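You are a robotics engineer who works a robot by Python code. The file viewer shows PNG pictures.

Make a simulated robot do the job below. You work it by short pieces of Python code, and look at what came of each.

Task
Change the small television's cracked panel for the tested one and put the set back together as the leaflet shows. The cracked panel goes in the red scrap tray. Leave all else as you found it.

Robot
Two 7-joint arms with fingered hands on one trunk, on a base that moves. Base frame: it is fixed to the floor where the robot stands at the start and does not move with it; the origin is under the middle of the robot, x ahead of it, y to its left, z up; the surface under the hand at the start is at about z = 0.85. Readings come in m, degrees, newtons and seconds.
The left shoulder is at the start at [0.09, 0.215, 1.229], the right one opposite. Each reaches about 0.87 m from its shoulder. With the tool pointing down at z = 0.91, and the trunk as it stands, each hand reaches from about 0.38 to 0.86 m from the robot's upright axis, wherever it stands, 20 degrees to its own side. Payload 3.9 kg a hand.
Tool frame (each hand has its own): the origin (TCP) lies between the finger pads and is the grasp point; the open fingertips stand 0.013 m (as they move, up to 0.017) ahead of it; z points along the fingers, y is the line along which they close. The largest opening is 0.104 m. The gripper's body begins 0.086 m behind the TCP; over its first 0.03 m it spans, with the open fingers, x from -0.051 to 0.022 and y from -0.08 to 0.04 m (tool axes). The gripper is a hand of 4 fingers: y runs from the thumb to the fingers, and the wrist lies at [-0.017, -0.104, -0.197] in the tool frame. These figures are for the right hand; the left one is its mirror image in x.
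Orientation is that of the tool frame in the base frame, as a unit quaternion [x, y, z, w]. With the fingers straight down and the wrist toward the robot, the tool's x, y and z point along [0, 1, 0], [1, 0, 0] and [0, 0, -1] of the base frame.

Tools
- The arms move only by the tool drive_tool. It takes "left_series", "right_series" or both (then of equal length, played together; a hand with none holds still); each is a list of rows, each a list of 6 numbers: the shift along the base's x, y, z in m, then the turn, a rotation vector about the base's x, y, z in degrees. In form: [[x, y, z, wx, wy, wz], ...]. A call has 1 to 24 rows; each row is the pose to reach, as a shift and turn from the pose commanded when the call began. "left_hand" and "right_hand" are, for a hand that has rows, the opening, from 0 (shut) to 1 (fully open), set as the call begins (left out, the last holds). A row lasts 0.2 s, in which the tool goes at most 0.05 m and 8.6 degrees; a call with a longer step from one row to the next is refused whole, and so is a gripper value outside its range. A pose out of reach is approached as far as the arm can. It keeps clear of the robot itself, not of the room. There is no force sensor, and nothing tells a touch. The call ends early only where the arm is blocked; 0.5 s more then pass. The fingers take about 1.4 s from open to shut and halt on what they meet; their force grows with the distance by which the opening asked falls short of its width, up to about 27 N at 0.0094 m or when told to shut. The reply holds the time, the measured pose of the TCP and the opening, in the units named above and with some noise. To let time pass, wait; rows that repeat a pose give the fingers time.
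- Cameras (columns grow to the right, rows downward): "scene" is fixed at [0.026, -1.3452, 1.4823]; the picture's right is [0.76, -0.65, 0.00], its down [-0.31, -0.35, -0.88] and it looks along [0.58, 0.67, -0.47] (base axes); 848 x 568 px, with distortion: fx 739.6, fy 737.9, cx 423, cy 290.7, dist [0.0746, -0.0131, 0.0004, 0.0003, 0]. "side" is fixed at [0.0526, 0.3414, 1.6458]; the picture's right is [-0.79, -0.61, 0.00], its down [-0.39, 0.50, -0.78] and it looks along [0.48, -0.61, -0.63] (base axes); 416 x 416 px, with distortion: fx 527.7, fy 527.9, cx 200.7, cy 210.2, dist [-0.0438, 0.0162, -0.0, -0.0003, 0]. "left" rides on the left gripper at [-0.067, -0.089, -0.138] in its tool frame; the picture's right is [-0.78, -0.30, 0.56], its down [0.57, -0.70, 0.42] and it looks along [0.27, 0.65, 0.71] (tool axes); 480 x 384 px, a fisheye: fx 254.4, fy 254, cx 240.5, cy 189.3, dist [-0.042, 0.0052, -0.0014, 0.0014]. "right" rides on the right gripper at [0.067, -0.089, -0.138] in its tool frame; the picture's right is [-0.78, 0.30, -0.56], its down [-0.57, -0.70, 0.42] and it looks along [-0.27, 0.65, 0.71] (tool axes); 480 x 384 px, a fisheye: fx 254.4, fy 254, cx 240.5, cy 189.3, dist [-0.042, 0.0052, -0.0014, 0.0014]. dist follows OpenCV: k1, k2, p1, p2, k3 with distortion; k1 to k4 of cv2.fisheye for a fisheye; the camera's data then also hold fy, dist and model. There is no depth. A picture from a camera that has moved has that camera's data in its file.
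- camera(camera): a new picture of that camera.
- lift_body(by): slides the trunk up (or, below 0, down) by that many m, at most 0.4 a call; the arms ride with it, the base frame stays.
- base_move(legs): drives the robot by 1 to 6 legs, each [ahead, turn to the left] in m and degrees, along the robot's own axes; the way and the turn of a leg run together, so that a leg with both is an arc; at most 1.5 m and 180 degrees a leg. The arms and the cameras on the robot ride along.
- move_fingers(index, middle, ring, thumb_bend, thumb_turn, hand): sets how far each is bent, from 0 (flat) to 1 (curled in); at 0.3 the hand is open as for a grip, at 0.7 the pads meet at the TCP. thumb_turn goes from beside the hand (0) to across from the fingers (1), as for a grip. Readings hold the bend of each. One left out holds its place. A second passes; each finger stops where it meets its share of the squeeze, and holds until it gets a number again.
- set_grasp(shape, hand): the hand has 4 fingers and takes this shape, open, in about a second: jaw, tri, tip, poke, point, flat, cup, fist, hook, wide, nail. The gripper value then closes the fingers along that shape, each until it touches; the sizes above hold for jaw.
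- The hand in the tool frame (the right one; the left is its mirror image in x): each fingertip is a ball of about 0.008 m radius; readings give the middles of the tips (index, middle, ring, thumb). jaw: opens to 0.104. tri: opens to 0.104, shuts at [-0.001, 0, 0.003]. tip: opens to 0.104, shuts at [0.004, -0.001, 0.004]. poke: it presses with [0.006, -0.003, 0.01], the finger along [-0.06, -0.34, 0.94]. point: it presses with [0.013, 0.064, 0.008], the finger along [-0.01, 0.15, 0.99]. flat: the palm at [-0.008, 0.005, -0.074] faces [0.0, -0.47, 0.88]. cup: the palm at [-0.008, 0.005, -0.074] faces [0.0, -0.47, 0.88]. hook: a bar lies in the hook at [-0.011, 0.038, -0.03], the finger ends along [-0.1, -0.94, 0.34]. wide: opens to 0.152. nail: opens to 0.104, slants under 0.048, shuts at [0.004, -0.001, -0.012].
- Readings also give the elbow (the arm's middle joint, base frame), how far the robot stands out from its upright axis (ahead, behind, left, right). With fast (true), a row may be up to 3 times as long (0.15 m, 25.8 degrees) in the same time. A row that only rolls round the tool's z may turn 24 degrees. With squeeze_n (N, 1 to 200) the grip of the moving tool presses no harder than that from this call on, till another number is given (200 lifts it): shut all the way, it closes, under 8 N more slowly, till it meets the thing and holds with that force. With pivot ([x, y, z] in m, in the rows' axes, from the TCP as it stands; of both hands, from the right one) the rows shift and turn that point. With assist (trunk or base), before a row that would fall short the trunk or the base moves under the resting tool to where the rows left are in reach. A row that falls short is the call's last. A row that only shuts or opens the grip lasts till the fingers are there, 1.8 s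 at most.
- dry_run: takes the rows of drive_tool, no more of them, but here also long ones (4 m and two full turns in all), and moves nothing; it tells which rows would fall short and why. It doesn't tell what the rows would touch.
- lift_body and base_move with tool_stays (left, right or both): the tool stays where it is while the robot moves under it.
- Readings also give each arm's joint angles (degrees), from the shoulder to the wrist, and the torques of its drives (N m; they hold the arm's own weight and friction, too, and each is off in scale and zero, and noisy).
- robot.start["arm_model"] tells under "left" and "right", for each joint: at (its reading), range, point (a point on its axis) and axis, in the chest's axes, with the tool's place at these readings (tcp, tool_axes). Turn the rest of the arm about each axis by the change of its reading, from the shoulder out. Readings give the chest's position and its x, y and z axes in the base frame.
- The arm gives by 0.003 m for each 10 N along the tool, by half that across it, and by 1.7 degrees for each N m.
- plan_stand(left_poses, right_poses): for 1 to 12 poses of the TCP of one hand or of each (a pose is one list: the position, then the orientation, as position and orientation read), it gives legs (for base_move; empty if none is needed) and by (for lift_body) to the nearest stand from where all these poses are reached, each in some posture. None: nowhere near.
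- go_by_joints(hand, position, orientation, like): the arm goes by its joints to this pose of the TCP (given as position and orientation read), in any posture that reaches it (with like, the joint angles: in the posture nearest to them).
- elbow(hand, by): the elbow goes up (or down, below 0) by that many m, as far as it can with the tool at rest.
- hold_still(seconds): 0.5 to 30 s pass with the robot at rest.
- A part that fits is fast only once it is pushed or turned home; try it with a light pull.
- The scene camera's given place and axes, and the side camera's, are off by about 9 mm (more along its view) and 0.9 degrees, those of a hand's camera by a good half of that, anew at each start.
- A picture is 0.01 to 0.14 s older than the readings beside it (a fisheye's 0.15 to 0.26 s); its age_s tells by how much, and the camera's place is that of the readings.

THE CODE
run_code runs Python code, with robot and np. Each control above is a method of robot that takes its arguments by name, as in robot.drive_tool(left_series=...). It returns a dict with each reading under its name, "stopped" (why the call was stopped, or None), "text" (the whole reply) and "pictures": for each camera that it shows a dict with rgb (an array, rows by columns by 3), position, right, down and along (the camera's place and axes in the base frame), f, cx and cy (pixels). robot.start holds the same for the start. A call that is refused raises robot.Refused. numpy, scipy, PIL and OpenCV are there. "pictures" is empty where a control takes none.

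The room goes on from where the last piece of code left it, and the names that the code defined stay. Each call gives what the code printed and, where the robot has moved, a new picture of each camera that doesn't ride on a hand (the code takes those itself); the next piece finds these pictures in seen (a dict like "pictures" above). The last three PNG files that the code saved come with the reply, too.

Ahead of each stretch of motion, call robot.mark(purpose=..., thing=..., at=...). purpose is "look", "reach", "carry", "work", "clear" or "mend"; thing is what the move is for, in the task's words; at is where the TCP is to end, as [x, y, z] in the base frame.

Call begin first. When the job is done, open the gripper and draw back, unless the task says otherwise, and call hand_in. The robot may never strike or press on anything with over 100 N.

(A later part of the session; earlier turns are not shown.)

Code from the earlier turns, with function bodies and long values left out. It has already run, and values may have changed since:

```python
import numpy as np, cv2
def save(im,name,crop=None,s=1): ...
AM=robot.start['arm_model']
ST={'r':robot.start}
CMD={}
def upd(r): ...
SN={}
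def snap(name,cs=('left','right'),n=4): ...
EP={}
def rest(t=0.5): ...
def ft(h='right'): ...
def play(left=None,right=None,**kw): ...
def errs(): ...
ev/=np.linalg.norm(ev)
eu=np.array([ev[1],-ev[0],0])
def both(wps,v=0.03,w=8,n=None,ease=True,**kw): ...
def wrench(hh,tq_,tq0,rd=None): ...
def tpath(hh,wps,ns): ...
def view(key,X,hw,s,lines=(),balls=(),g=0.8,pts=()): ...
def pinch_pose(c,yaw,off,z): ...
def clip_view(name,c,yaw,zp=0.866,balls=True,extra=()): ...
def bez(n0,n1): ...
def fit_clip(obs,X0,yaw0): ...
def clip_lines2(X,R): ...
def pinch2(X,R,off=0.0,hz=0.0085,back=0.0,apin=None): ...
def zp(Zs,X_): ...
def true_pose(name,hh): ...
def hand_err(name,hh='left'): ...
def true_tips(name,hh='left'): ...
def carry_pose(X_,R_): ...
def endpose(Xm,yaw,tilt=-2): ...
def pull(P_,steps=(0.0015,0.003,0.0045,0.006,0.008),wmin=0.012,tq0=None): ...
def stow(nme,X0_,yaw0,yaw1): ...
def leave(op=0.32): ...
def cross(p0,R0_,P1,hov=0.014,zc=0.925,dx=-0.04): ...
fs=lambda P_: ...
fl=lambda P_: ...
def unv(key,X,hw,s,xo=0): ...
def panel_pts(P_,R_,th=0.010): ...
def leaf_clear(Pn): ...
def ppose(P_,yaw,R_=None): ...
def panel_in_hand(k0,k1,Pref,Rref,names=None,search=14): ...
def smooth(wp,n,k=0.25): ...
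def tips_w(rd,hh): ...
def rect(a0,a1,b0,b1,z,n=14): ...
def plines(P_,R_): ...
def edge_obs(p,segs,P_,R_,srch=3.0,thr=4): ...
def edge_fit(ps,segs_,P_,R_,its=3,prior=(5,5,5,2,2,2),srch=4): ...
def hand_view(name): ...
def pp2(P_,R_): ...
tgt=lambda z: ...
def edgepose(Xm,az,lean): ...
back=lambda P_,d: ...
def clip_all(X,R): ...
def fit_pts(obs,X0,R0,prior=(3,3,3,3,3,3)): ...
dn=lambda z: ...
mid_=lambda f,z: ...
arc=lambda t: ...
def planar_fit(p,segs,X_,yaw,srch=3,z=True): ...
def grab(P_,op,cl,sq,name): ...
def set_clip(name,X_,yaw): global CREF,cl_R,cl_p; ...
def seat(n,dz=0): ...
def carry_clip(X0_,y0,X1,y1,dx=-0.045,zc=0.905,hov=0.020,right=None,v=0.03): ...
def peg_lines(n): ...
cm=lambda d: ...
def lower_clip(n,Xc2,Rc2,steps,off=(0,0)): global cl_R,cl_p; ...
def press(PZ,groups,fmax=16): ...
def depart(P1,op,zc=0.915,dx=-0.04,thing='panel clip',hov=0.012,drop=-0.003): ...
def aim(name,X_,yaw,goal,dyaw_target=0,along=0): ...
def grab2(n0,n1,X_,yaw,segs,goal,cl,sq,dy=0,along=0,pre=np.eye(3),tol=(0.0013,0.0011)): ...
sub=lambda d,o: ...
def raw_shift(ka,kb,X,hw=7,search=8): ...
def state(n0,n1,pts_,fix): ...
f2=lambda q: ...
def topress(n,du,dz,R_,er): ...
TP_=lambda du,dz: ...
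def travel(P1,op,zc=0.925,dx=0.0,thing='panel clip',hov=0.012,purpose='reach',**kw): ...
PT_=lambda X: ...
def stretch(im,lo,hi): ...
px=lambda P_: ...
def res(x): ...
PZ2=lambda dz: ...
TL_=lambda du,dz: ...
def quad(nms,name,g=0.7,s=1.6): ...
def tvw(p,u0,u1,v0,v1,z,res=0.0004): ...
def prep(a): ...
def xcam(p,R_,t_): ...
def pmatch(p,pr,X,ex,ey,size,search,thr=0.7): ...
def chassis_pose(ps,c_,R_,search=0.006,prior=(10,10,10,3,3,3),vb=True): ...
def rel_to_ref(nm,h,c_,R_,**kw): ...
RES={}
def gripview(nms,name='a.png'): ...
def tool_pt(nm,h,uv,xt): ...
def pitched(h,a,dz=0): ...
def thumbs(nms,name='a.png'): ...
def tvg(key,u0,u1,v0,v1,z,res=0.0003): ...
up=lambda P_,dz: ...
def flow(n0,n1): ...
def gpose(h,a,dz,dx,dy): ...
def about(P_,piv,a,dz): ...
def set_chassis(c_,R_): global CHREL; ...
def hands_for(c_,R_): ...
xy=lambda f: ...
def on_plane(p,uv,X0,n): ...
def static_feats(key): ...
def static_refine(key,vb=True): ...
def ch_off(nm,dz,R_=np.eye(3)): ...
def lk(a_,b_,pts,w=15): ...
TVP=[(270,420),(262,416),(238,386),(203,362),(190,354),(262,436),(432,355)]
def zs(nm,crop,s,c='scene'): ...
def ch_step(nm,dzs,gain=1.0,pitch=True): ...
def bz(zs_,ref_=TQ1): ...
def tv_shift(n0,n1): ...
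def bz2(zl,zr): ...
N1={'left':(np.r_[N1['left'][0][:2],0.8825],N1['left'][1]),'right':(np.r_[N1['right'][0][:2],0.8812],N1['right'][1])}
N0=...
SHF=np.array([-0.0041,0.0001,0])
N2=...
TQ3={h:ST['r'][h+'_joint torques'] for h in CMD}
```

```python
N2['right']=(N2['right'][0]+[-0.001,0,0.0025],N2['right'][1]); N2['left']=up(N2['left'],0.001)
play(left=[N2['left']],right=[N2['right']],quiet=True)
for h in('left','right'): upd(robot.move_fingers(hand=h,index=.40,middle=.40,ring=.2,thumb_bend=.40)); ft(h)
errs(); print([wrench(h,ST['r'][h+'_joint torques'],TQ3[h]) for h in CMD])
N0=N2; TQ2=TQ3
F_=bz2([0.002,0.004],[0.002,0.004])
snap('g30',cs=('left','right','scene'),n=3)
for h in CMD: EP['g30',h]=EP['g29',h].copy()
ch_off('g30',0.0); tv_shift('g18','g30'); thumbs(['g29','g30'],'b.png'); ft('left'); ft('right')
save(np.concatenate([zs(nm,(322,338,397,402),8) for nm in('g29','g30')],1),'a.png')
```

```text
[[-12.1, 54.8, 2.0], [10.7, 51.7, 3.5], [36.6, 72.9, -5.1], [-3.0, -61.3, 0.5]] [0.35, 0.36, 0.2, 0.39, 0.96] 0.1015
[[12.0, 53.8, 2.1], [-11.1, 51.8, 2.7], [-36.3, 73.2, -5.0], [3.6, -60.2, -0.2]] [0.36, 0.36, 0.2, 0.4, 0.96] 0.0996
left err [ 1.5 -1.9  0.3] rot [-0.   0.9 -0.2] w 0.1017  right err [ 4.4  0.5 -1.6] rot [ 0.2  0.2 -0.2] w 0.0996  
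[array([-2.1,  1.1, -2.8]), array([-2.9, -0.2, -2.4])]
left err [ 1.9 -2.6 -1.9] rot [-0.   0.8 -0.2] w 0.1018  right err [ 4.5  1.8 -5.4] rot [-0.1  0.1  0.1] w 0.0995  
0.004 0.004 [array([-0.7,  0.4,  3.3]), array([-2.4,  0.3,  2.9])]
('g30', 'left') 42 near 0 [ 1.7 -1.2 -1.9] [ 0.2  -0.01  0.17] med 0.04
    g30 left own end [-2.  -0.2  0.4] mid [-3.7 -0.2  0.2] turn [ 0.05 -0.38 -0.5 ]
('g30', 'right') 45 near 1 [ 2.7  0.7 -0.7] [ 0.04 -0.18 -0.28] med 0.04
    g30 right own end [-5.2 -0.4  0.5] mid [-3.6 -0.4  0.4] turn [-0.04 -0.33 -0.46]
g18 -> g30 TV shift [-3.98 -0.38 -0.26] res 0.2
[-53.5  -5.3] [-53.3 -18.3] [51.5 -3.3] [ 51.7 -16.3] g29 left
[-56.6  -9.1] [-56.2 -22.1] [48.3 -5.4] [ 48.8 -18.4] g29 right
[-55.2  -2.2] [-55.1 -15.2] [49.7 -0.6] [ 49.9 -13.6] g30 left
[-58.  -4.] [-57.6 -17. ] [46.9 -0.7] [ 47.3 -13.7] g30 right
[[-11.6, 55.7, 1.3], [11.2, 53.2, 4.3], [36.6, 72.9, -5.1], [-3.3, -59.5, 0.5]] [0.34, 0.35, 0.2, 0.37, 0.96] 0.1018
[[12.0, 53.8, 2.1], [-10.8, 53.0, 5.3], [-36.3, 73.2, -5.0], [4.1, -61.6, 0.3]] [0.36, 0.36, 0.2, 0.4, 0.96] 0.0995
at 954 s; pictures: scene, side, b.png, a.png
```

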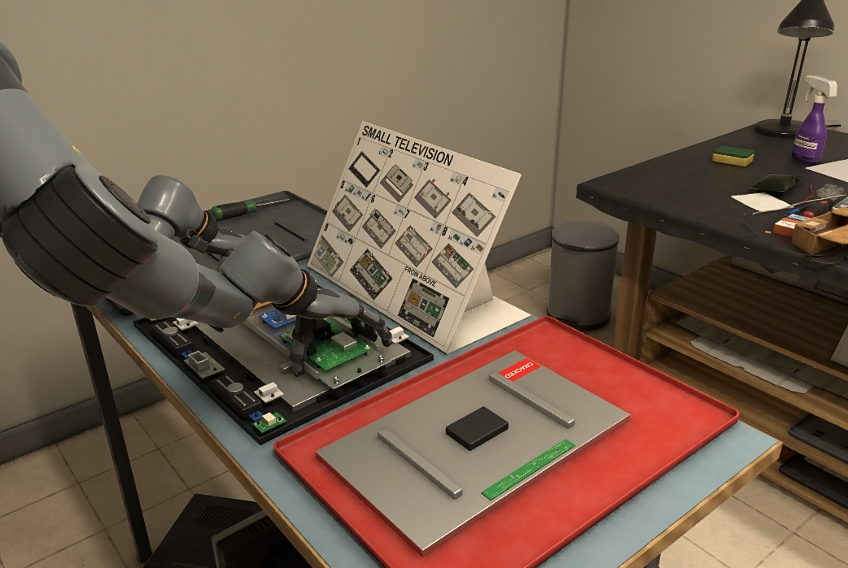

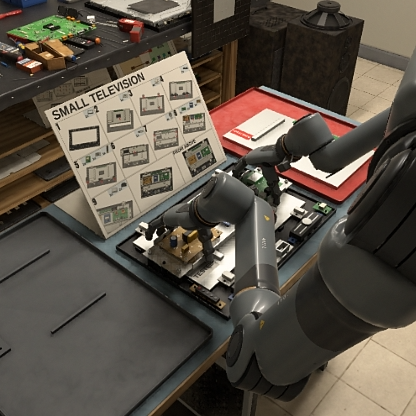

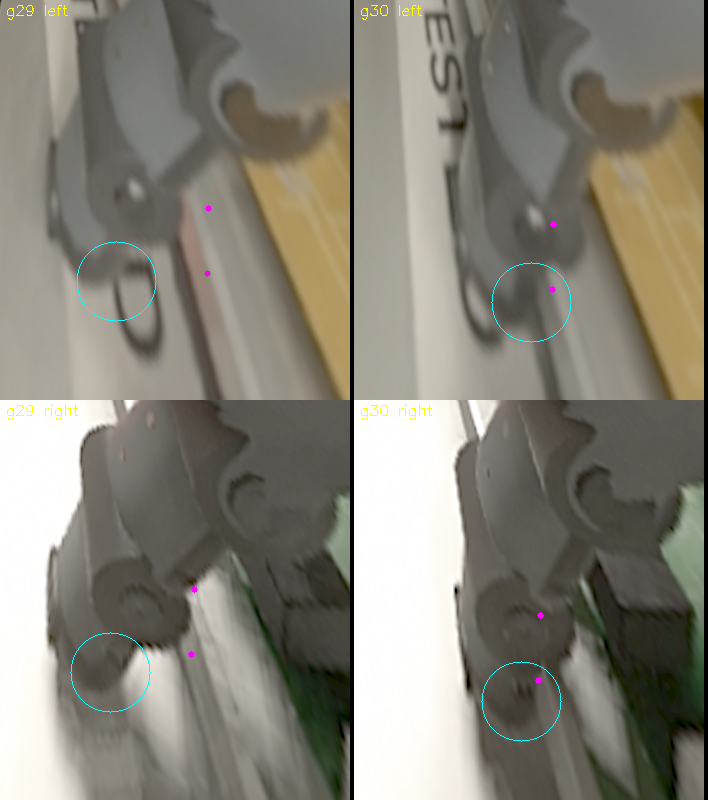

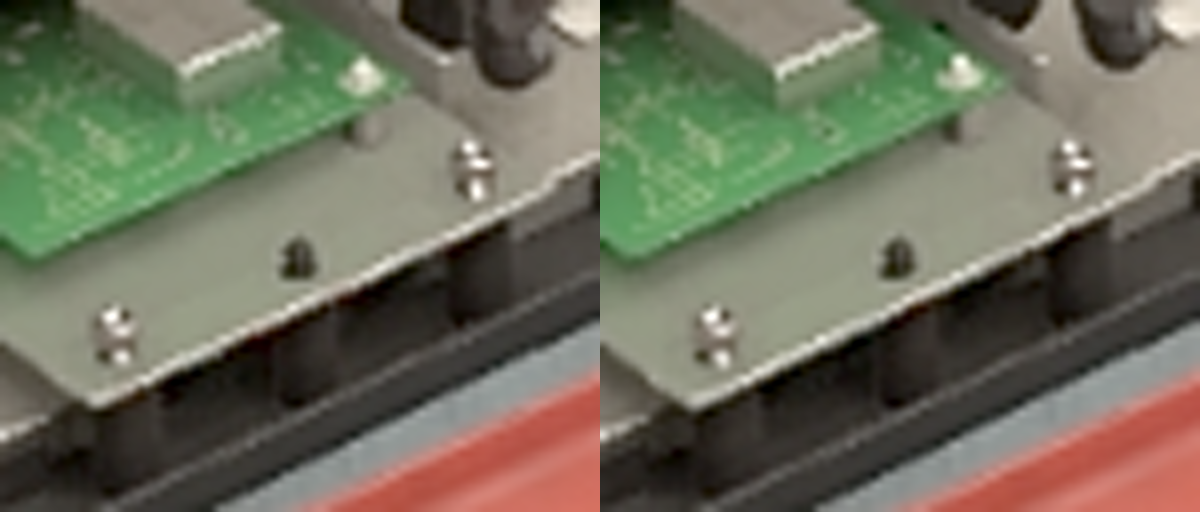

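```python
F_=bz2([0.0062],[0.0062])
snap('g31',cs=('left','right','scene'),n=4)
for h in CMD: EP['g31',h]=EP['g30',h].copy()
ch_off('g31',0.0); tv_shift('g29','g31'); ft('left'); ft('right')
print(np.round(lk(SN['g29','scene']['rgb'],SN['g31','scene']['rgb'],[(326,369),(367,348),(345,346),(336,378),(432,355),(395,366),(262,436)],11),2).tolist())
save(np.concatenate([zs(nm,(322,338,397,402),8) for nm in('g29','g31')],1),'a.png')
```

```text
left err [ 0.9 -0.9 -2.6] rot [-0.   0.8 -0.2] w 0.1018  right err [ 4.7 -0.5 -3.7] rot [-0.1  0.1  0.1] w 0.0995  
0.0062 0.0062 [array([1.7, 0.3, 1.8]), array([-3.9, -1.2,  5.4])]
('g31', 'left') 41 near 0 [ 1.5 -2.3 -1. ] [0.04 0.06 0.27] med 0.03
    g31 left own end [-2.  -0.3  2.7] mid [-3.7 -0.3  2.6] turn [ 0.02 -0.44 -0.49]
('g31', 'right') 45 near 1 [ 1.2 -0.3 -3.4] [-0.   -0.25 -0.26] med 0.04
    g31 right own end [-5.  -0.5  2.6] mid [-3.5 -0.5  2.4] turn [-0.07 -0.51 -0.43]
g29 -> g31 TV shift [-0.04  0.04  0.01] res 0.04
[[-11.6, 55.7, 1.3], [11.2, 53.2, 4.3], [36.6, 72.9, -5.1], [-3.3, -59.5, 0.5]] [0.34, 0.35, 0.2, 0.37, 0.96] 0.1018
[[12.0, 53.8, 2.1], [-10.8, 53.0, 5.3], [-36.3, 73.2, -5.0], [4.1, -61.6, 0.3]] [0.36, 0.36, 0.2, 0.4, 0.96] 0.0995
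[[-0.5, -1.3600000143051147], [-0.25, -1.5099999904632568], [-0.6100000143051147, -1.3600000143051147], [-0.019999999552965164, -0.17000000178813934], [-0.019999999552965164, -0.0], [-0.14000000059604645, -0.5600000023841858], [-0.0, -0.009999999776482582]]
at 955 s; pictures: scene, side, a.png
```

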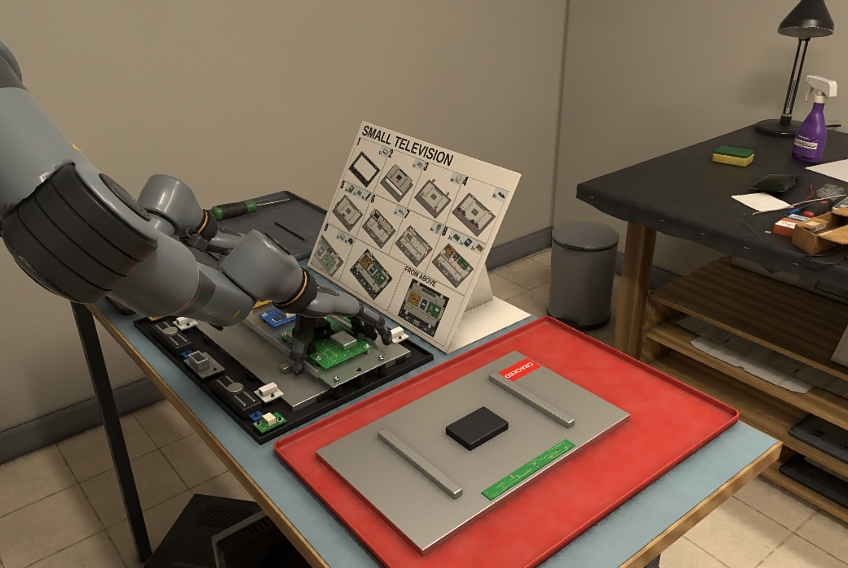

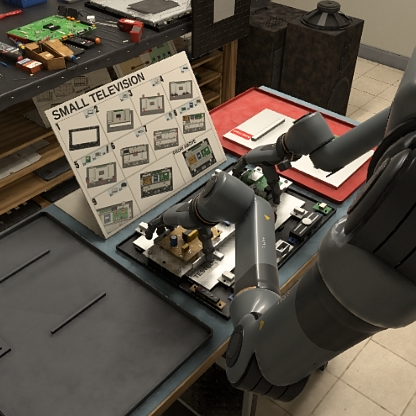

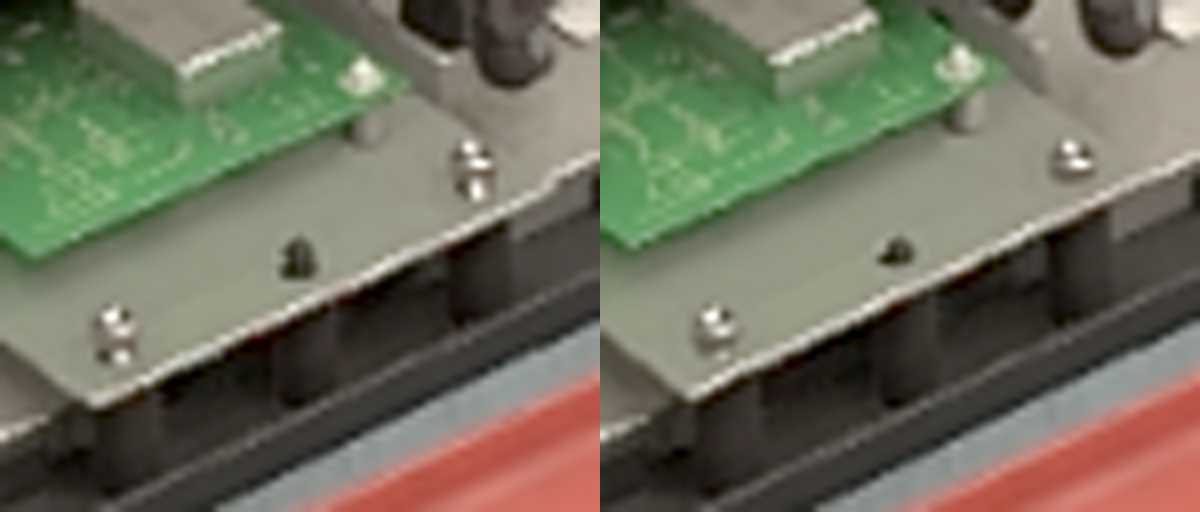

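```python
robot.mark(purpose='mend',thing='chassis',at=[float(v) for v in N2['left'][0]])
TGT={'left':np.array([-2.4,-0.2]),'right':np.array([-4.7,-0.2])}
o_=ch_step('g31',[0.005,0.008],gain=0.8); play(left=o_['left'],right=o_['right'],quiet=True)
snap('g32',cs=('left','right'),n=2); flow('g31','g32')
for h in CMD: EP['g32',h]=EP['g31',h].copy()
ch_off('g32',0.008)
if all(abs(RES['g32',h][2][2]-0.886)<0.0025 for h in CMD):
    o_=ch_step('g32',[0.013,0.022,0.030,0.032,0.028,0.021,0.016,0.0135],gain=0.0); play(left=o_['left'],right=o_['right'],quiet=True); rest(); errs()
    snap('g33',cs=('left','right','scene'),n=4); flow('g32','g33')
    for h in CMD: EP['g33',h]=EP['g31',h].copy()
    ch_off('g33',0.0135); tv_shift('g18','g33')
    save(zs('g33',(322,338,397,402),12),'a.png')
```

```text
shift [-0.   0.2  0. ] turn [-0.02  0.46  0.08] from dz 2.7
left flow px median [0.16 0.6 ] max 1.23 dt 0.9
right flow px median [ 0.25 -1.02] max 1.65 dt 0.9
('g32', 'left') 45 near 2 [ 0.5 -1.  -4.6] [ 0.07 -0.46  0.26] med 0.07
    g32 left own end [-0.4 -0.6  4.4] mid [-3.  -0.6  4.5] turn [-0.07 -0.72 -0.75]
('g32', 'right') 44 near 0 [ 2.1 -0.4 -3.8] [-0.02 -0.82 -0.35] med 0.04
    g32 right own end [-5.8 -0.7  5.9] mid [-3.2 -0.7  5.6] turn [-0.1  -0.42 -0.76]
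at 956 s; pictures: scene, side
```

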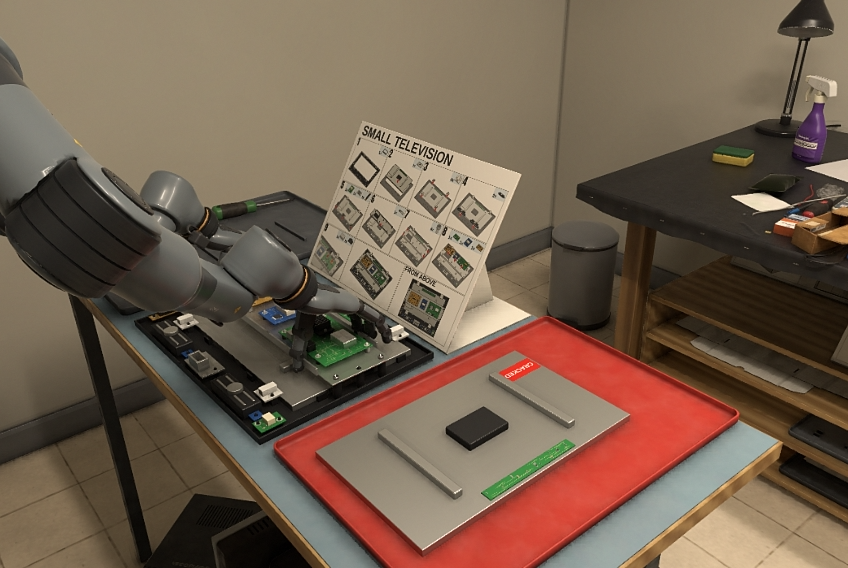

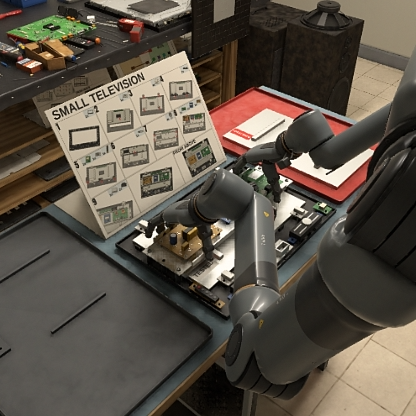

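```python
rest(); errs(); ft('left'); ft('right')
snap('g32b',cs=('left','right','scene'),n=3); flow('g32','g32b'); flow('g31','g32b')
for h in CMD: EP['g32b',h]=EP['g31',h].copy()
ch_off('g32b',0.007); tv_shift('g18','g32b'); thumbs(['g31','g32b'],'b.png')
print([wrench(h,ST['r'][h+'_joint torques'],TQ3[h]) for h in CMD]); print(ST['r']['right_joint angles'],AM['right']['range'])
save(zs('g32b',(322,338,397,402),12),'a.png')
```

```text
left err [ 1.5 -2.1 -1.3] rot [ 0.1  0.7 -0.3] w 0.1018  right err [ 4.4 -0.6 -3. ] rot [-0.3  0.1  0.1] w 0.0995  
[[-11.6, 55.7, 1.3], [11.2, 53.2, 4.3], [36.6, 72.9, -5.1], [-3.3, -59.5, 0.5]] [0.34, 0.35, 0.2, 0.37, 0.96] 0.1018
[[12.0, 53.8, 2.1], [-10.3, 51.5, 4.2], [-36.3, 73.2, -5.0], [4.6, -60.9, -0.3]] [0.36, 0.37, 0.2, 0.4, 0.95] 0.0995
left flow px median [-0.2  -0.61] max 1.14 dt 0.5
right flow px median [0.02 0.21] max 0.57 dt 0.5
left flow px median [0.01 0.09] max 0.6 dt 1.4
right flow px median [ 0.26 -0.8 ] max 1.41 dt 1.4
('g32b', 'left') 43 near 2 [ 0.3 -1.  -0.5] [ 0.18 -0.01  0.17] med 0.04
    g32b left own end [-1.7 -0.   8.4] mid [-3.9  0.   9. ] turn [-0.17  0.06 -0.63]
('g32b', 'right') 43 near 0 [ 1.   1.1 -1.8] [-0.11 -0.22 -0.38] med 0.04
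    g32b right own end [-5.7  0.1  9.6] mid [-3.7  0.1  8.8] turn [-0.21  0.01 -0.58]
g18 -> g32b TV shift [-3.68 -0.27 -0.38] res 0.28
[-53.8  -2.2] [-53.6 -15.2] [51.2 -0.9] [ 51.4 -13.9] g31 left
[-56.8  -4.6] [-56.4 -17.6] [48.1 -1.5] [ 48.5 -14.5] g31 right
[-53.3  -1. ] [-53.1 -14. ] [51.7  0.6] [ 51.9 -12.4] g32b left
[-56.9  -3.6] [-56.5 -16.6] [48.1 -0.5] [ 48.5 -13.5] g32b right
[array([-1.4,  1.5,  3.9]), array([-2. , -0.9,  3.6])]
[-19.2, 69.4, -32.4, 114.0, -3.2, -39.5, 82.0] [[-66.0, 170.0], [-23.0, 147.0], [-147.0, 147.0], [2.0, 144.0], [-164.0, 164.0], [-115.0, 115.0], [-172.0, 172.0]]
at 957 s; pictures: scene, side, b.png, a.png
```

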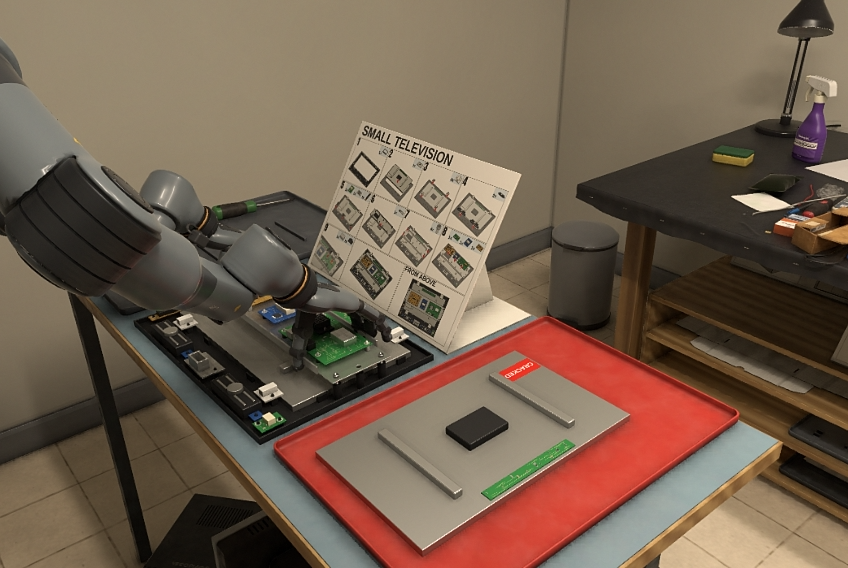

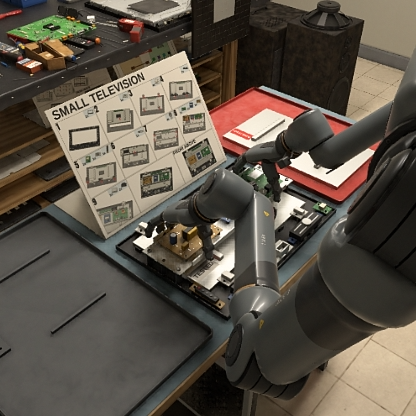

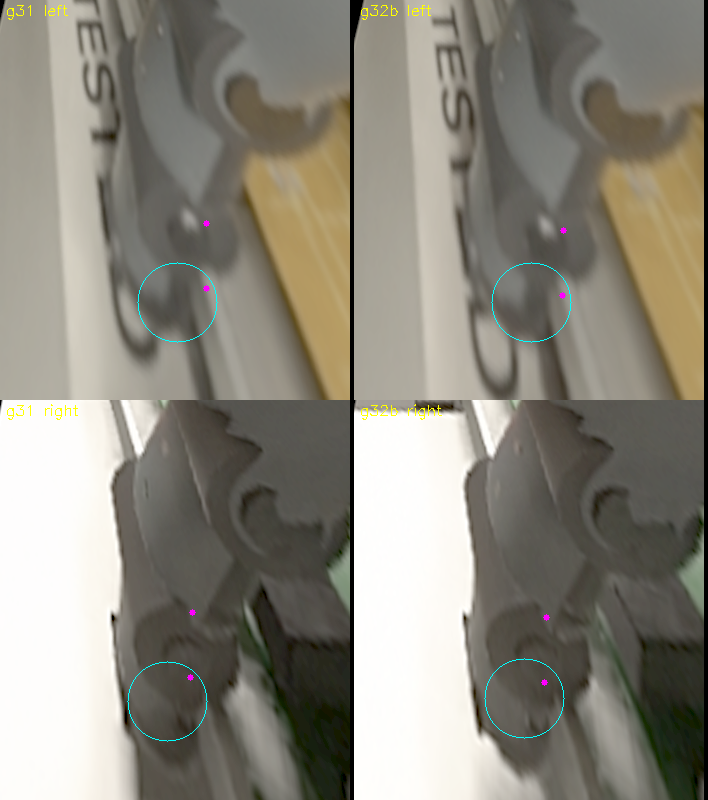

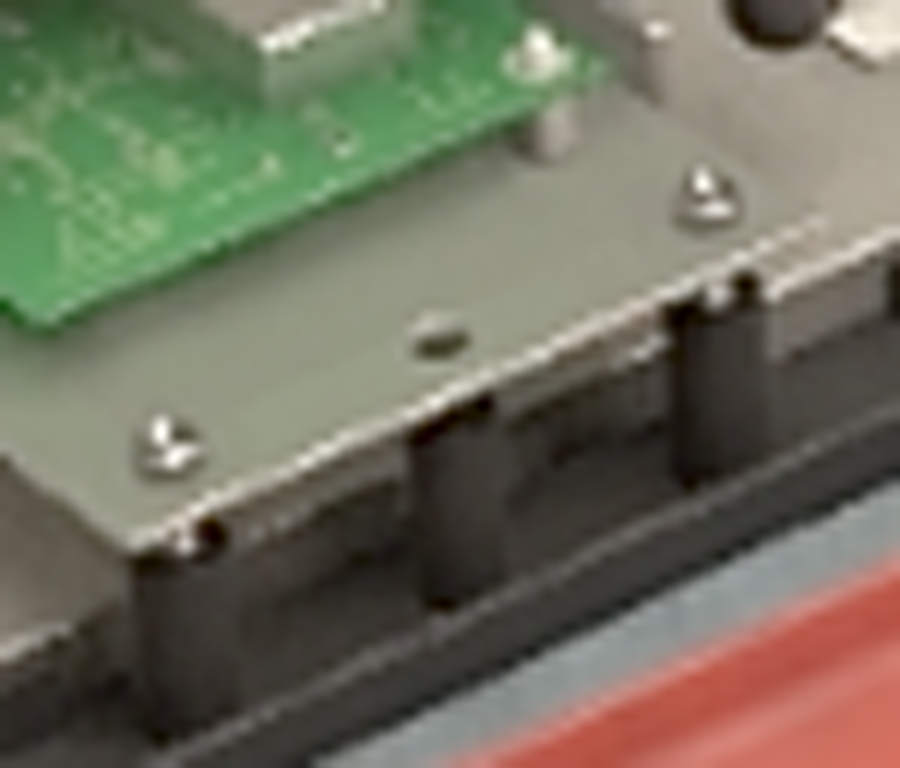

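```python
o_=ch_step('g32b',[0.014,0.023,0.031,0.033,0.029,0.022,0.017,0.014],gain=0.9); play(left=o_['left'],right=o_['right'],quiet=True); rest(); errs()
snap('g33',cs=('left','right','scene'),n=4); flow('g32b','g33')
for h in CMD: EP['g33',h]=EP['g32b',h].copy()
ch_off('g33',0.0135); tv_shift('g29','g33'); tv_shift('g18','g33')
save(np.concatenate([zs('g19',(325,338,400,402),9),zs('g33',(322,339,397,403),9)],1),'a.png')
```

```text
shift [ 0.1 -0.2  0. ] turn [0.15 0.06 0.22] from dz 9.0
left err [ 1.5 -1.  -2.3] rot [ 0.1  0.8 -0.3] w 0.1018  right err [ 4.2  1.4 -2.2] rot [-0.3 -0.1  0.2] w 0.0995  
left flow px median [-0.13 -0.5 ] max 1.15 dt 2.7
right flow px median [-0.33  0.68] max 1.14 dt 2.7
('g33', 'left') 43 near 2 [ 1.  -0.2 -1.1] [0.17 0.   0.2 ] med 0.05
    g33 left own end [-2.6 -0.  13. ] mid [-3.6 -0.  14.1] turn [-0.31  0.12 -0.3 ]
('g33', 'right') 42 near 0 [ 2.   0.3 -1.3] [ 0.04 -0.21 -0.3 ] med 0.05
    g33 right own end [-4.8  0.2 15.6] mid [-3.6  0.1 14.2] turn [-0.41  0.17 -0.35]
g29 -> g33 TV shift [ 0.37  0.09 -0.15] res 0.27
g18 -> g33 TV shift [-3.68 -0.27 -0.37] res 0.29
at 959 s; pictures: scene, side, a.png
```

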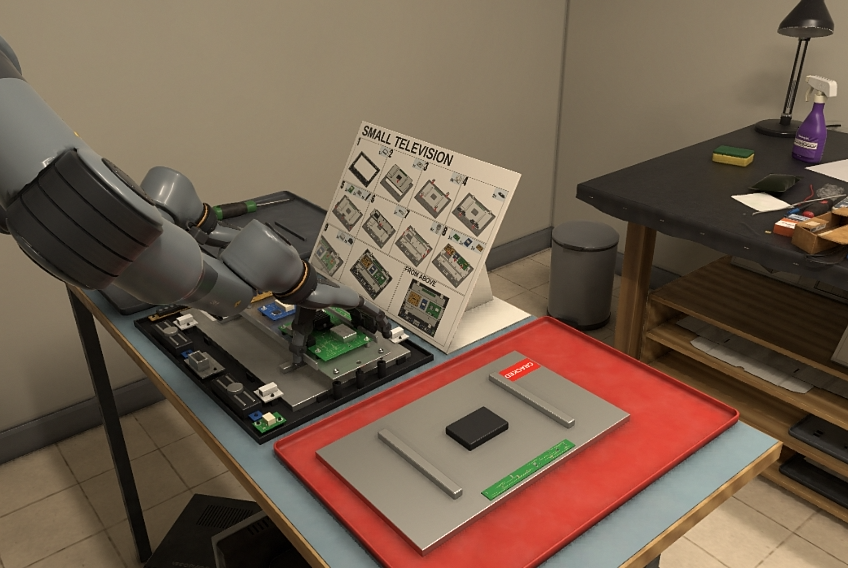

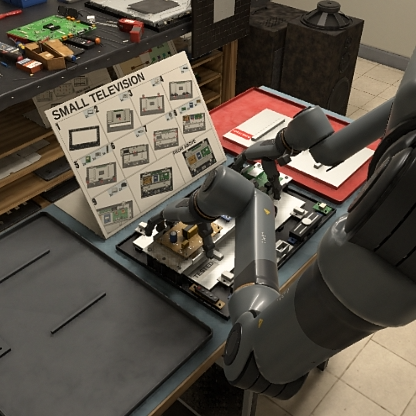

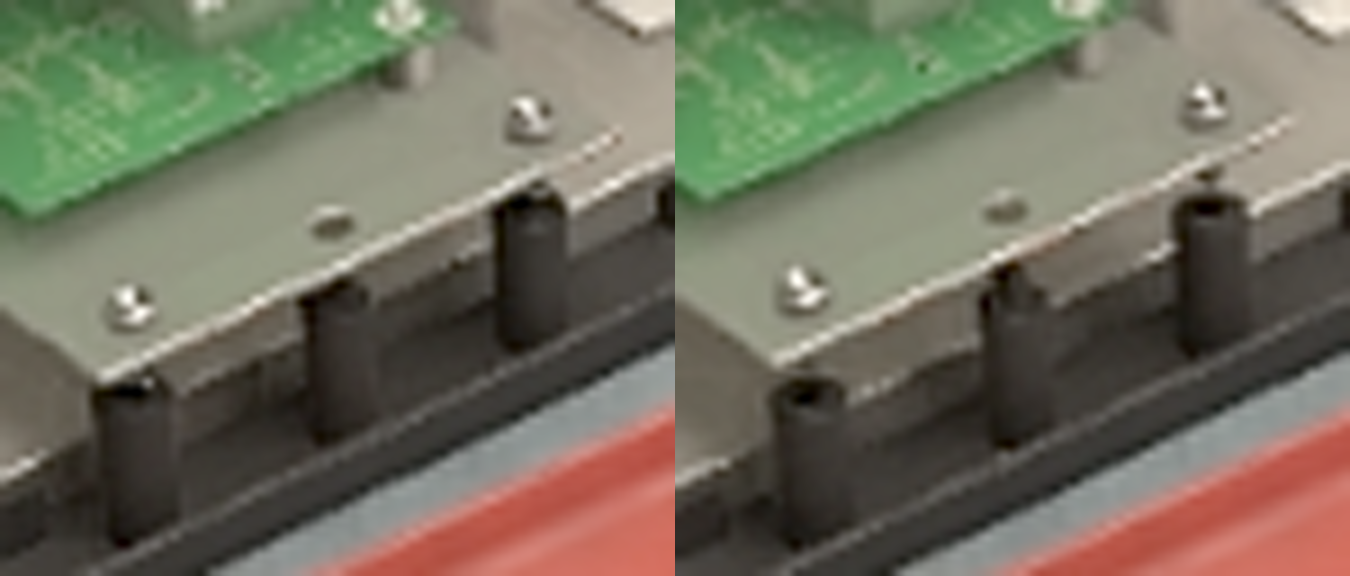

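```python
print(np.round(lk(SN['g29','scene']['rgb'],SN['g33','scene']['rgb'],TVP),2).tolist())
TGT={'left':np.array([-2.3,-0.1]),'right':np.array([-4.5,-0.1])}
TQ2={h:ST['r'][h+'_joint torques'] for h in CMD}
o_=ch_step('g33',[0.0125,0.0105,0.0072],gain=0.9); play(left=o_['left'],right=o_['right'],quiet=True); rest(); errs()
snap('g34',cs=('left','right','scene','side'),n=4)
for h in CMD: EP['g34',h]=EP['g33',h].copy()
ch_off('g34',0.007)
save(np.concatenate([zs(nm,(322,339,397,403),9) for nm in('g33','g34')],1),'a.png')
save(np.concatenate([zs(nm,(135,235,195,290),11,'side') for nm in('g20','g34')],1),'b.png')
save(np.concatenate([np.concatenate([zs(nm,(160,305,200,345),9,'left'),zs(nm,(285,300,325,340),9,'right')],0) for nm in('g29','g33','g34')],1),'c.png')
```

```text
[[-0.27000001072883606, -0.14000000059604645], [-0.25999999046325684, -0.17000000178813934], [-0.10999999940395355, -0.20999999344348907], [-0.2199999988079071, -0.23999999463558197], [0.12999999523162842, -0.23999999463558197], [-0.25999999046325684, -0.11999999731779099], [0.10999999940395355, 0.15000000596046448]]
shift [ 0.2 -0.1  0. ] turn [ 0.34 -0.04  0.  ] from dz 14.3
left err [ 0.4 -1.6 -1.5] rot [ 0.4  0.7 -0.1] w 0.1018  right err [ 2.9  0.8 -3.1] rot [-0.4 -0.  -0.3] w 0.0995  
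('g34', 'left') 42 near 1 [ 2.2 -0.9 -0.2] [0.16 0.07 0.18] med 0.04
    g34 left own end [-2.2 -0.1  7.8] mid [-4.1 -0.1  7.1] turn [ 0.22  0.03 -0.57]
('g34', 'right') 44 near 0 [ 0.5  0.9 -1.2] [ 0.07 -0.22 -0.35] med 0.04
    g34 right own end [-6.  -0.1  6.6] mid [-4.1 -0.1  7.1] turn [ 0.15  0.08 -0.56]
at 961 s; pictures: scene, side, a.png, b.png, c.png
```

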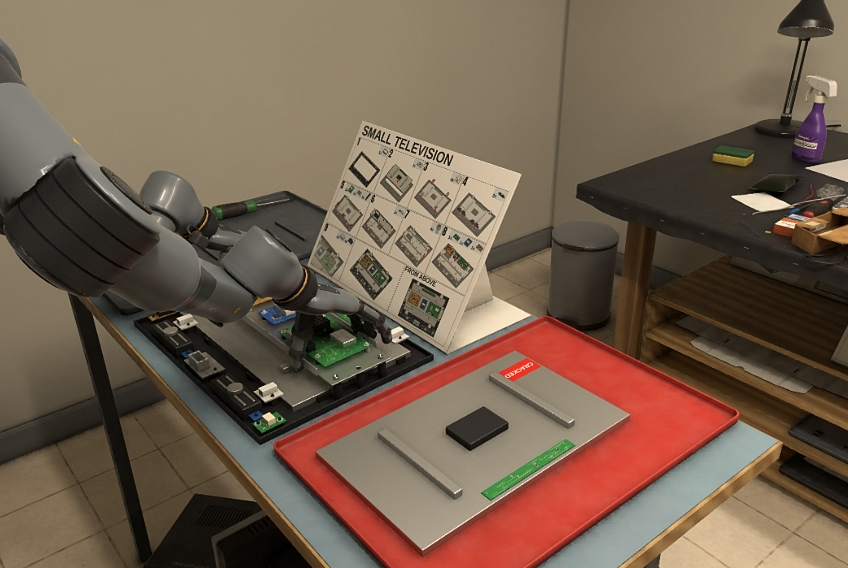

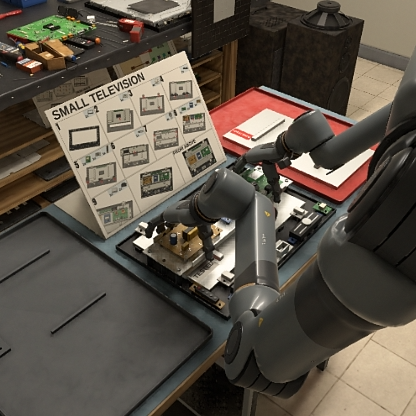

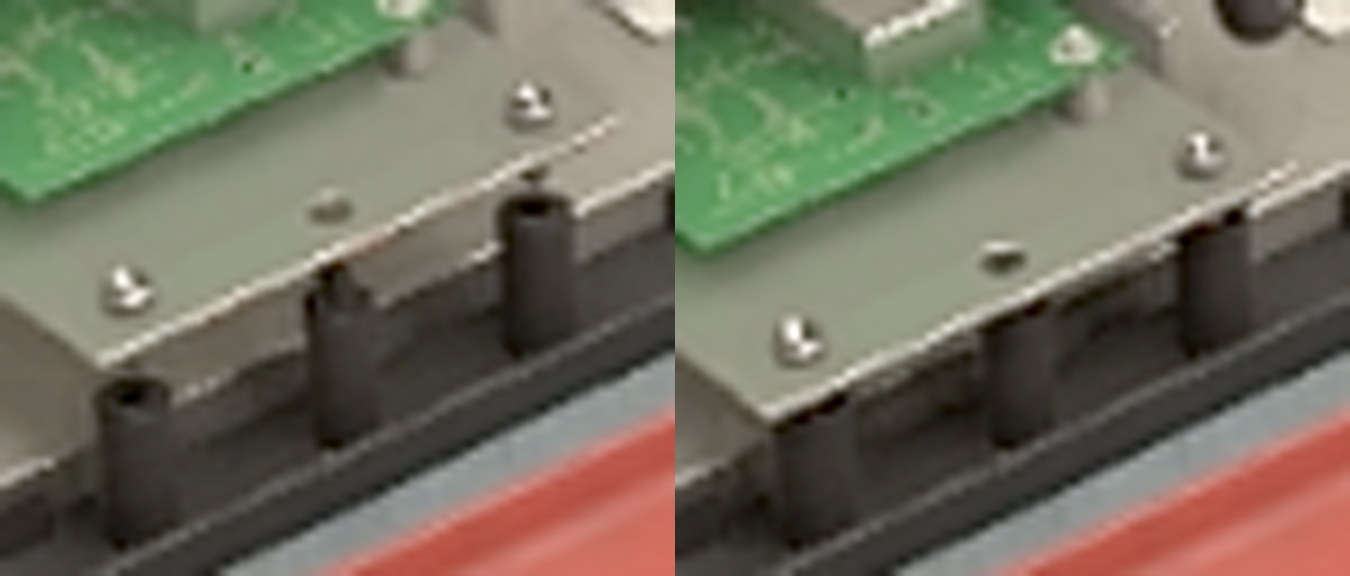

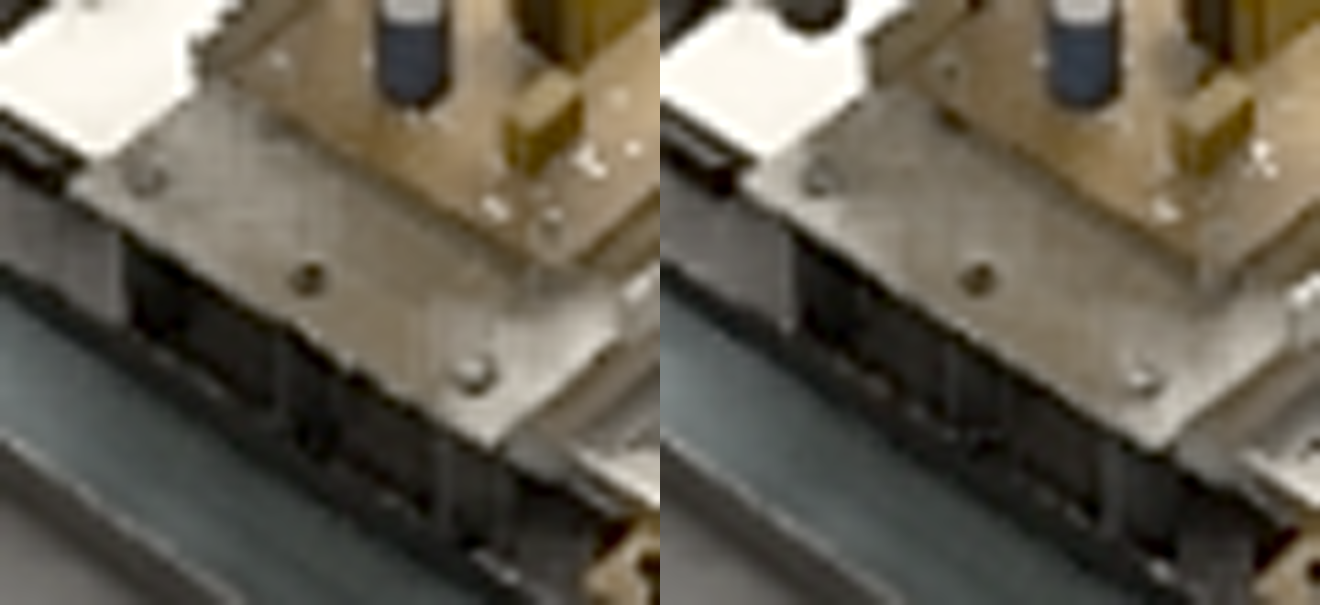

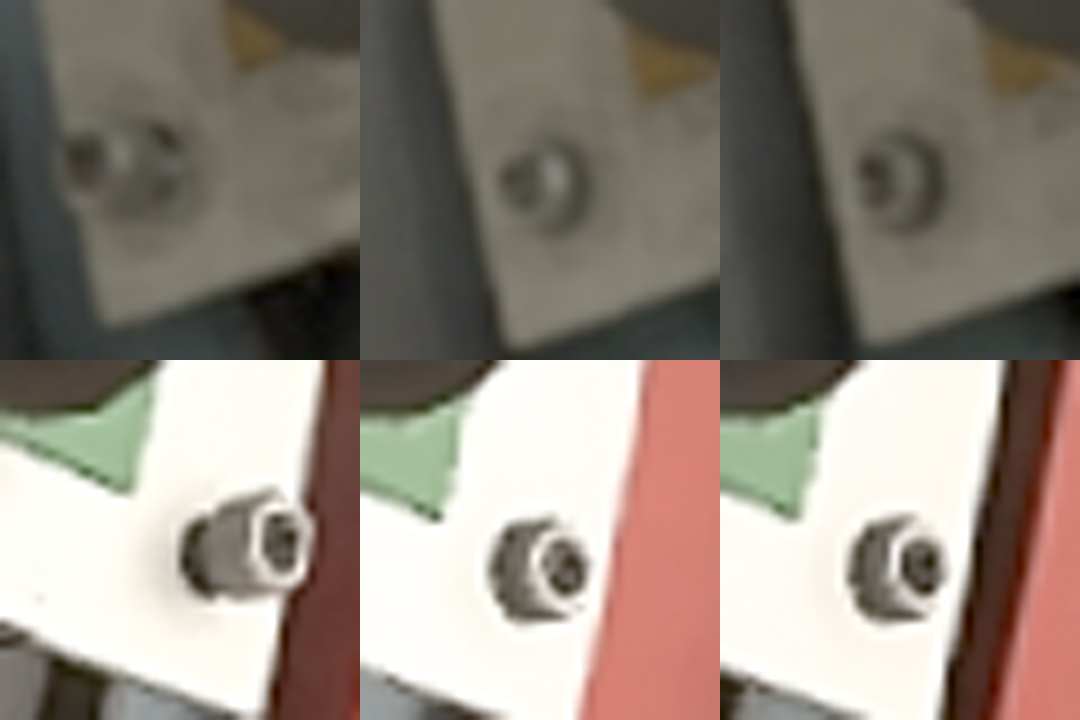

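```python
TGT={'left':np.array([-1.9,-0.1]),'right':np.array([-4.9,-0.1])}
o_=ch_step('g34',[0.0055,0.0035,0.001,-0.001],gain=0.9); play(left=o_['left'],right=o_['right'],quiet=True); rest(); errs()
print([wrench(h,ST['r'][h+'_joint torques'],TQ2[h]) for h in CMD])
snap('g35',cs=('left','right','scene'),n=3)
for h in CMD: EP['g35',h]=EP['g34',h].copy()
ch_off('g35',0.0)
if all(RES['g35',h][2][2]<0.880 for h in CMD):
    N0={h:(CMD[h][0].copy(),CMD[h][1].copy()) for h in CMD}
    robot.mark(purpose='work',thing='chassis',at=[float(v) for v in N0['left'][0]-[0,0,0.003]])
    bz([-0.004,-0.008,-0.011],TQ2); rest(); ft('left'); ft('right')
    snap('g36',cs=('left','right','scene'),n=3)
    for h in CMD: EP['g36',h]=EP['g35',h].copy()
    ch_off('g36',0.0); thumbs(['g35','g36'],'b.png')
    bz2([-0.006,-0.001,0.002,0.0032],[-0.006,-0.001,0.002,0.0032])
    snap('g37',cs=('left','right','scene'),n=3)
    for h in CMD: EP['g37',h]=EP['g35',h].copy()
    ch_off('g37',0.0); tv_shift('g33','g37')
    save(np.concatenate([zs(nm,(322,338,397,402),6) for nm in('g35','g36','g37')],1),'a.png')
```

```text
shift [ 0.6 -0.   0. ] turn [-0.16  0.04  0.11] from dz 7.2
left err [ 0.7 -2.3 -0.9] rot [ 0.2  0.5 -0.3] w 0.1016  right err [ 3.   0.6 -1.6] rot [-0.3  0.   0.1] w 0.0995  
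[array([ 0.1, -0.7, -2.8]), array([-0.6, -1.3, -2.4])]
('g35', 'left') 44 near 1 [ 1.1 -1.6 -1.5] [0.17 0.1  0.22] med 0.04
    g35 left own end [-2.1 -0.2  0.3] mid [-3.  -0.2  0. ] turn [ 0.07  0.11 -0.27]
('g35', 'right') 45 near 1 [ 1.4  2.  -1.2] [-0.02 -0.25 -0.39] med 0.05
    g35 right own end [-4.   0.2  0.3] mid [-2.8  0.2  0.1] turn [-0.04  0.16 -0.33]
left err [ 0.7 -1.3  9.5] rot [ 0.1 -0.1  0.1] w 0.1015  right err [4.7 0.9 6.5] rot [-0.5 -0.1 -0.3] w 0.0995  
-0.011 [array([  0.6,  -5.1, -20. ]), array([ -2.4,   2.2, -16.2])]
[[-12.0, 56.6, 0.3], [11.0, 54.4, 3.3], [36.6, 72.9, -5.1], [-2.1, -59.8, 0.7]] [0.34, 0.35, 0.2, 0.37, 0.96] 0.1015
[[12.0, 53.8, 2.1], [-10.8, 50.8, 3.6], [-36.3, 73.2, -5.0], [2.7, -61.1, -0.3]] [0.36, 0.38, 0.2, 0.4, 0.96] 0.0995
('g36', 'left') 43 near 1 [ 1.1 -2.  -1.2] [ 0.06 -0.09  0.13] med 0.04
    g36 left own end [-2.2  0.   0.1] mid [-3.2  0.  -0.1] turn [ 0.06  0.04 -0.29]
('g36', 'right') 45 near 1 [ 1.6  0.2 -2.3] [ 0.06 -0.26 -0.2 ] med 0.04
    g36 right own end [-3.8 -0.1  0. ] mid [-3.  -0.1 -0. ] turn [-0.01  0.1  -0.21]
[-53.1  -2.9] [-52.9 -15.9] [51.9 -1.1] [ 52.1 -14.1] g35 left
[-56.1  -3.7] [-55.7 -16.7] [48.8 -0.3] [ 49.2 -13.3] g35 right
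[-53.7  -3.5] [-53.3 -16.5] [51.3 -0.4] [ 51.7 -13.4] g36 left
[-58.   -7.7] [-57.6 -20.7] [46.9 -4.2] [ 47.3 -17.2] g36 right
STOPPED: stopped in row 3 (left hand): the arm was blocked; the commanded pose is now the measured one
time_s: 964.8
left_position: [0.5712, -0.2849, 0.8787]
left_orientation: [0.715, 0.699, 0.011, 0.003]
left_width: 0.1016
left_shape: fingers
left_bend: [0.34, 0.35, 0.2, 0.37, 0.96]
left_fingertips: [[-0.0122, 0.0553, 0.0012], [0.011, 0.0544, 0.0033], [0.0366, 0.0729, -0.0051], [-0.0032, -0.0603, 0.0009]]
left_joint angles: [21.5, 3.1, -65.0, 79.5, -13.6, -65.3, 63.5]
left_joint torques: [10.89, -6.06, 3.49, 8.38, -1.84, 0.23, 0.21]
left_elbow: [0.2205, -0.0161, 1.0972]
right_position: [0.5668, -0.5404, 0.8759]
right_orientation: [0.715, 0.699, 0.007, 0.005]
right_width: 0.0995
right_shape: fi
left [ 0.5712 -0.2849  0.8787] w 0.1016 q [21.5, 3.1, -65.0, 79.5, -13.6, -65.3, 63.5]  err mm [ 0.9 -1.8 -3. ] deg [ 0.38  0.34 -0.09]
right [ 0.5668 -0.5404  0.8759] w 0.0995 q [-18.0, 67.9, -33.5, 111.7, -2.8, -38.5, 81.2]  err mm [ 4.9  0.6 -6. ] deg [-0.11  0.51 -0.1 ]
t 964.8 stand [ 0.0801 -0.259  12.2516  1.3622]
left err [ 0.1 -0.1  0. ] rot [-0.1 -0.1 -0. ] w 0.1016  right err [ 0.  -0.1  0. ] rot [0. 0. 0.] w 0.0995  
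0.0032 0.0032 [array([ 1.9, -1.7, -2.4]), array([ 3.3,  0.3, -3.2])]
('g37', 'left') 43 near 1 [ 0.8 -0.1 -1.8] [0.08 0.02 0.26] med 0.05
    g37 left own end [-1.8 -0.4  0.6] mid [-2.9 -0.4  0.3] turn [ 0.07 -0.32 -0.33]
('g37', 'right') 44 near 0 [ 0.9  1.7 -1.6] [-0.01 -0.19 -0.22] med 0.05
    g37 right own end [-4.  -0.2  0.6] mid [-2.7 -0.2  0.4] turn [-0.07 -0.22 -0.39]
g33 -> g37 TV shift [-0.02  0.02  0.  ] res 0.07
at 965 s; pictures: scene, side, b.png, a.png
```

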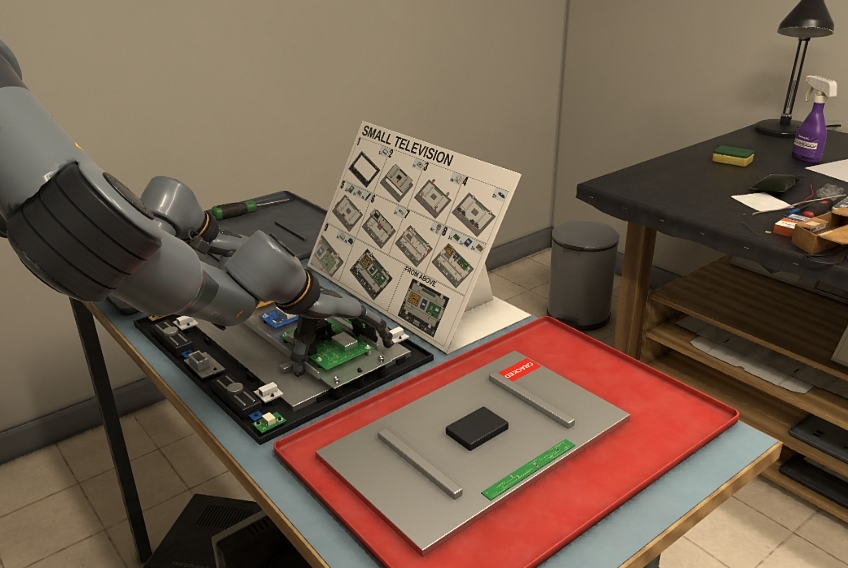

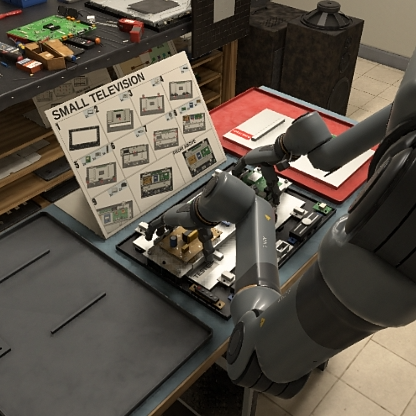

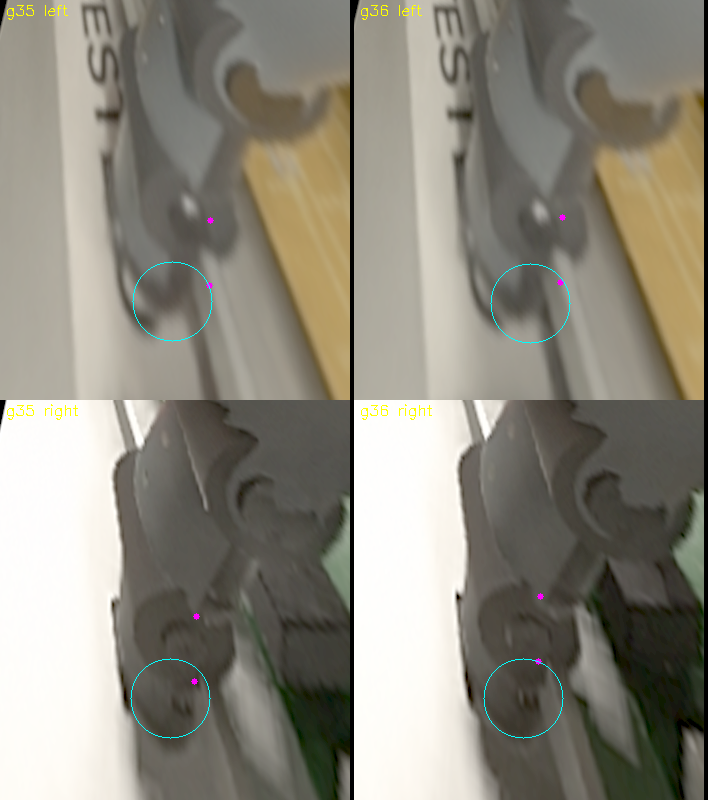

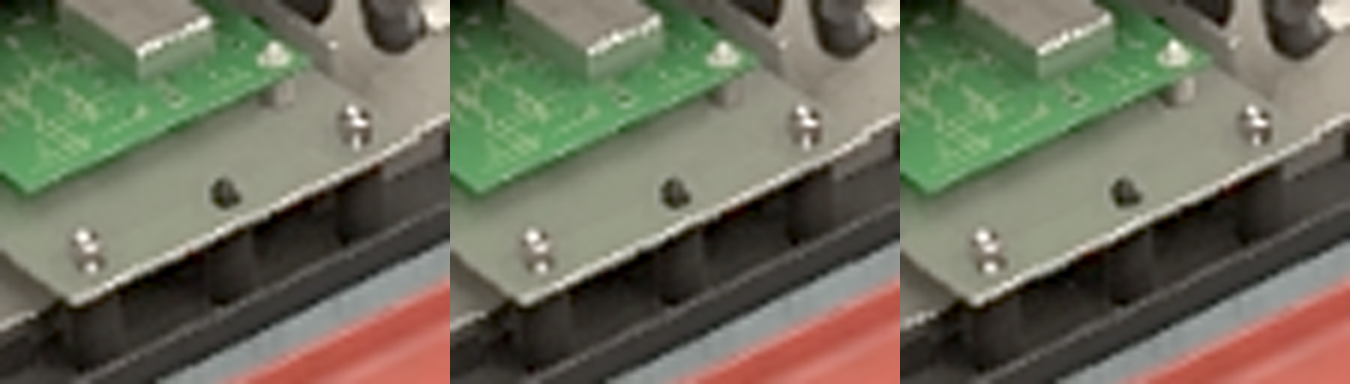

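```python
N0={h:(CMD[h][0].copy(),CMD[h][1].copy()) for h in CMD}
bz2([0.0012,0.0025],[0.0012,0.0025])
snap('g38',cs=('left','right','scene'),n=3)
for h in CMD: EP['g38',h]=EP['g35',h].copy()
ch_off('g38',0.0); tv_shift('g33','g38')
save(np.concatenate([zs(nm,(322,338,397,402),8) for nm in('g36','g38')],1),'a.png')
```

```text
left err [-0.4  1.2 -1. ] rot [-0.1 -0.1 -0. ] w 0.1016  right err [-0.9 -0.5 -0.7] rot [0. 0. 0.] w 0.0995  
0.0025 0.0025 [array([ 1.1, -2.2, -2.2]), array([ 4.4,  1.3, -3. ])]
('g38', 'left') 42 near 1 [ 1.3 -0.1 -2.1] [ 0.18 -0.01  0.2 ] med 0.04
    g38 left own end [-0.8 -0.6  2.9] mid [-2.4 -0.6  2.4] turn [ 0.13 -0.43 -0.46]
('g38', 'right') 44 near 0 [ 2.1 -0.1 -3.2] [-0.   -0.24 -0.27] med 0.04
    g38 right own end [-3.9 -0.8  2.5] mid [-2.4 -0.8  2.6] turn [ 0.   -0.35 -0.42]
g33 -> g38 TV shift [ 0. -0. -0.] res 0.05
at 967 s; pictures: scene, side, a.png
```

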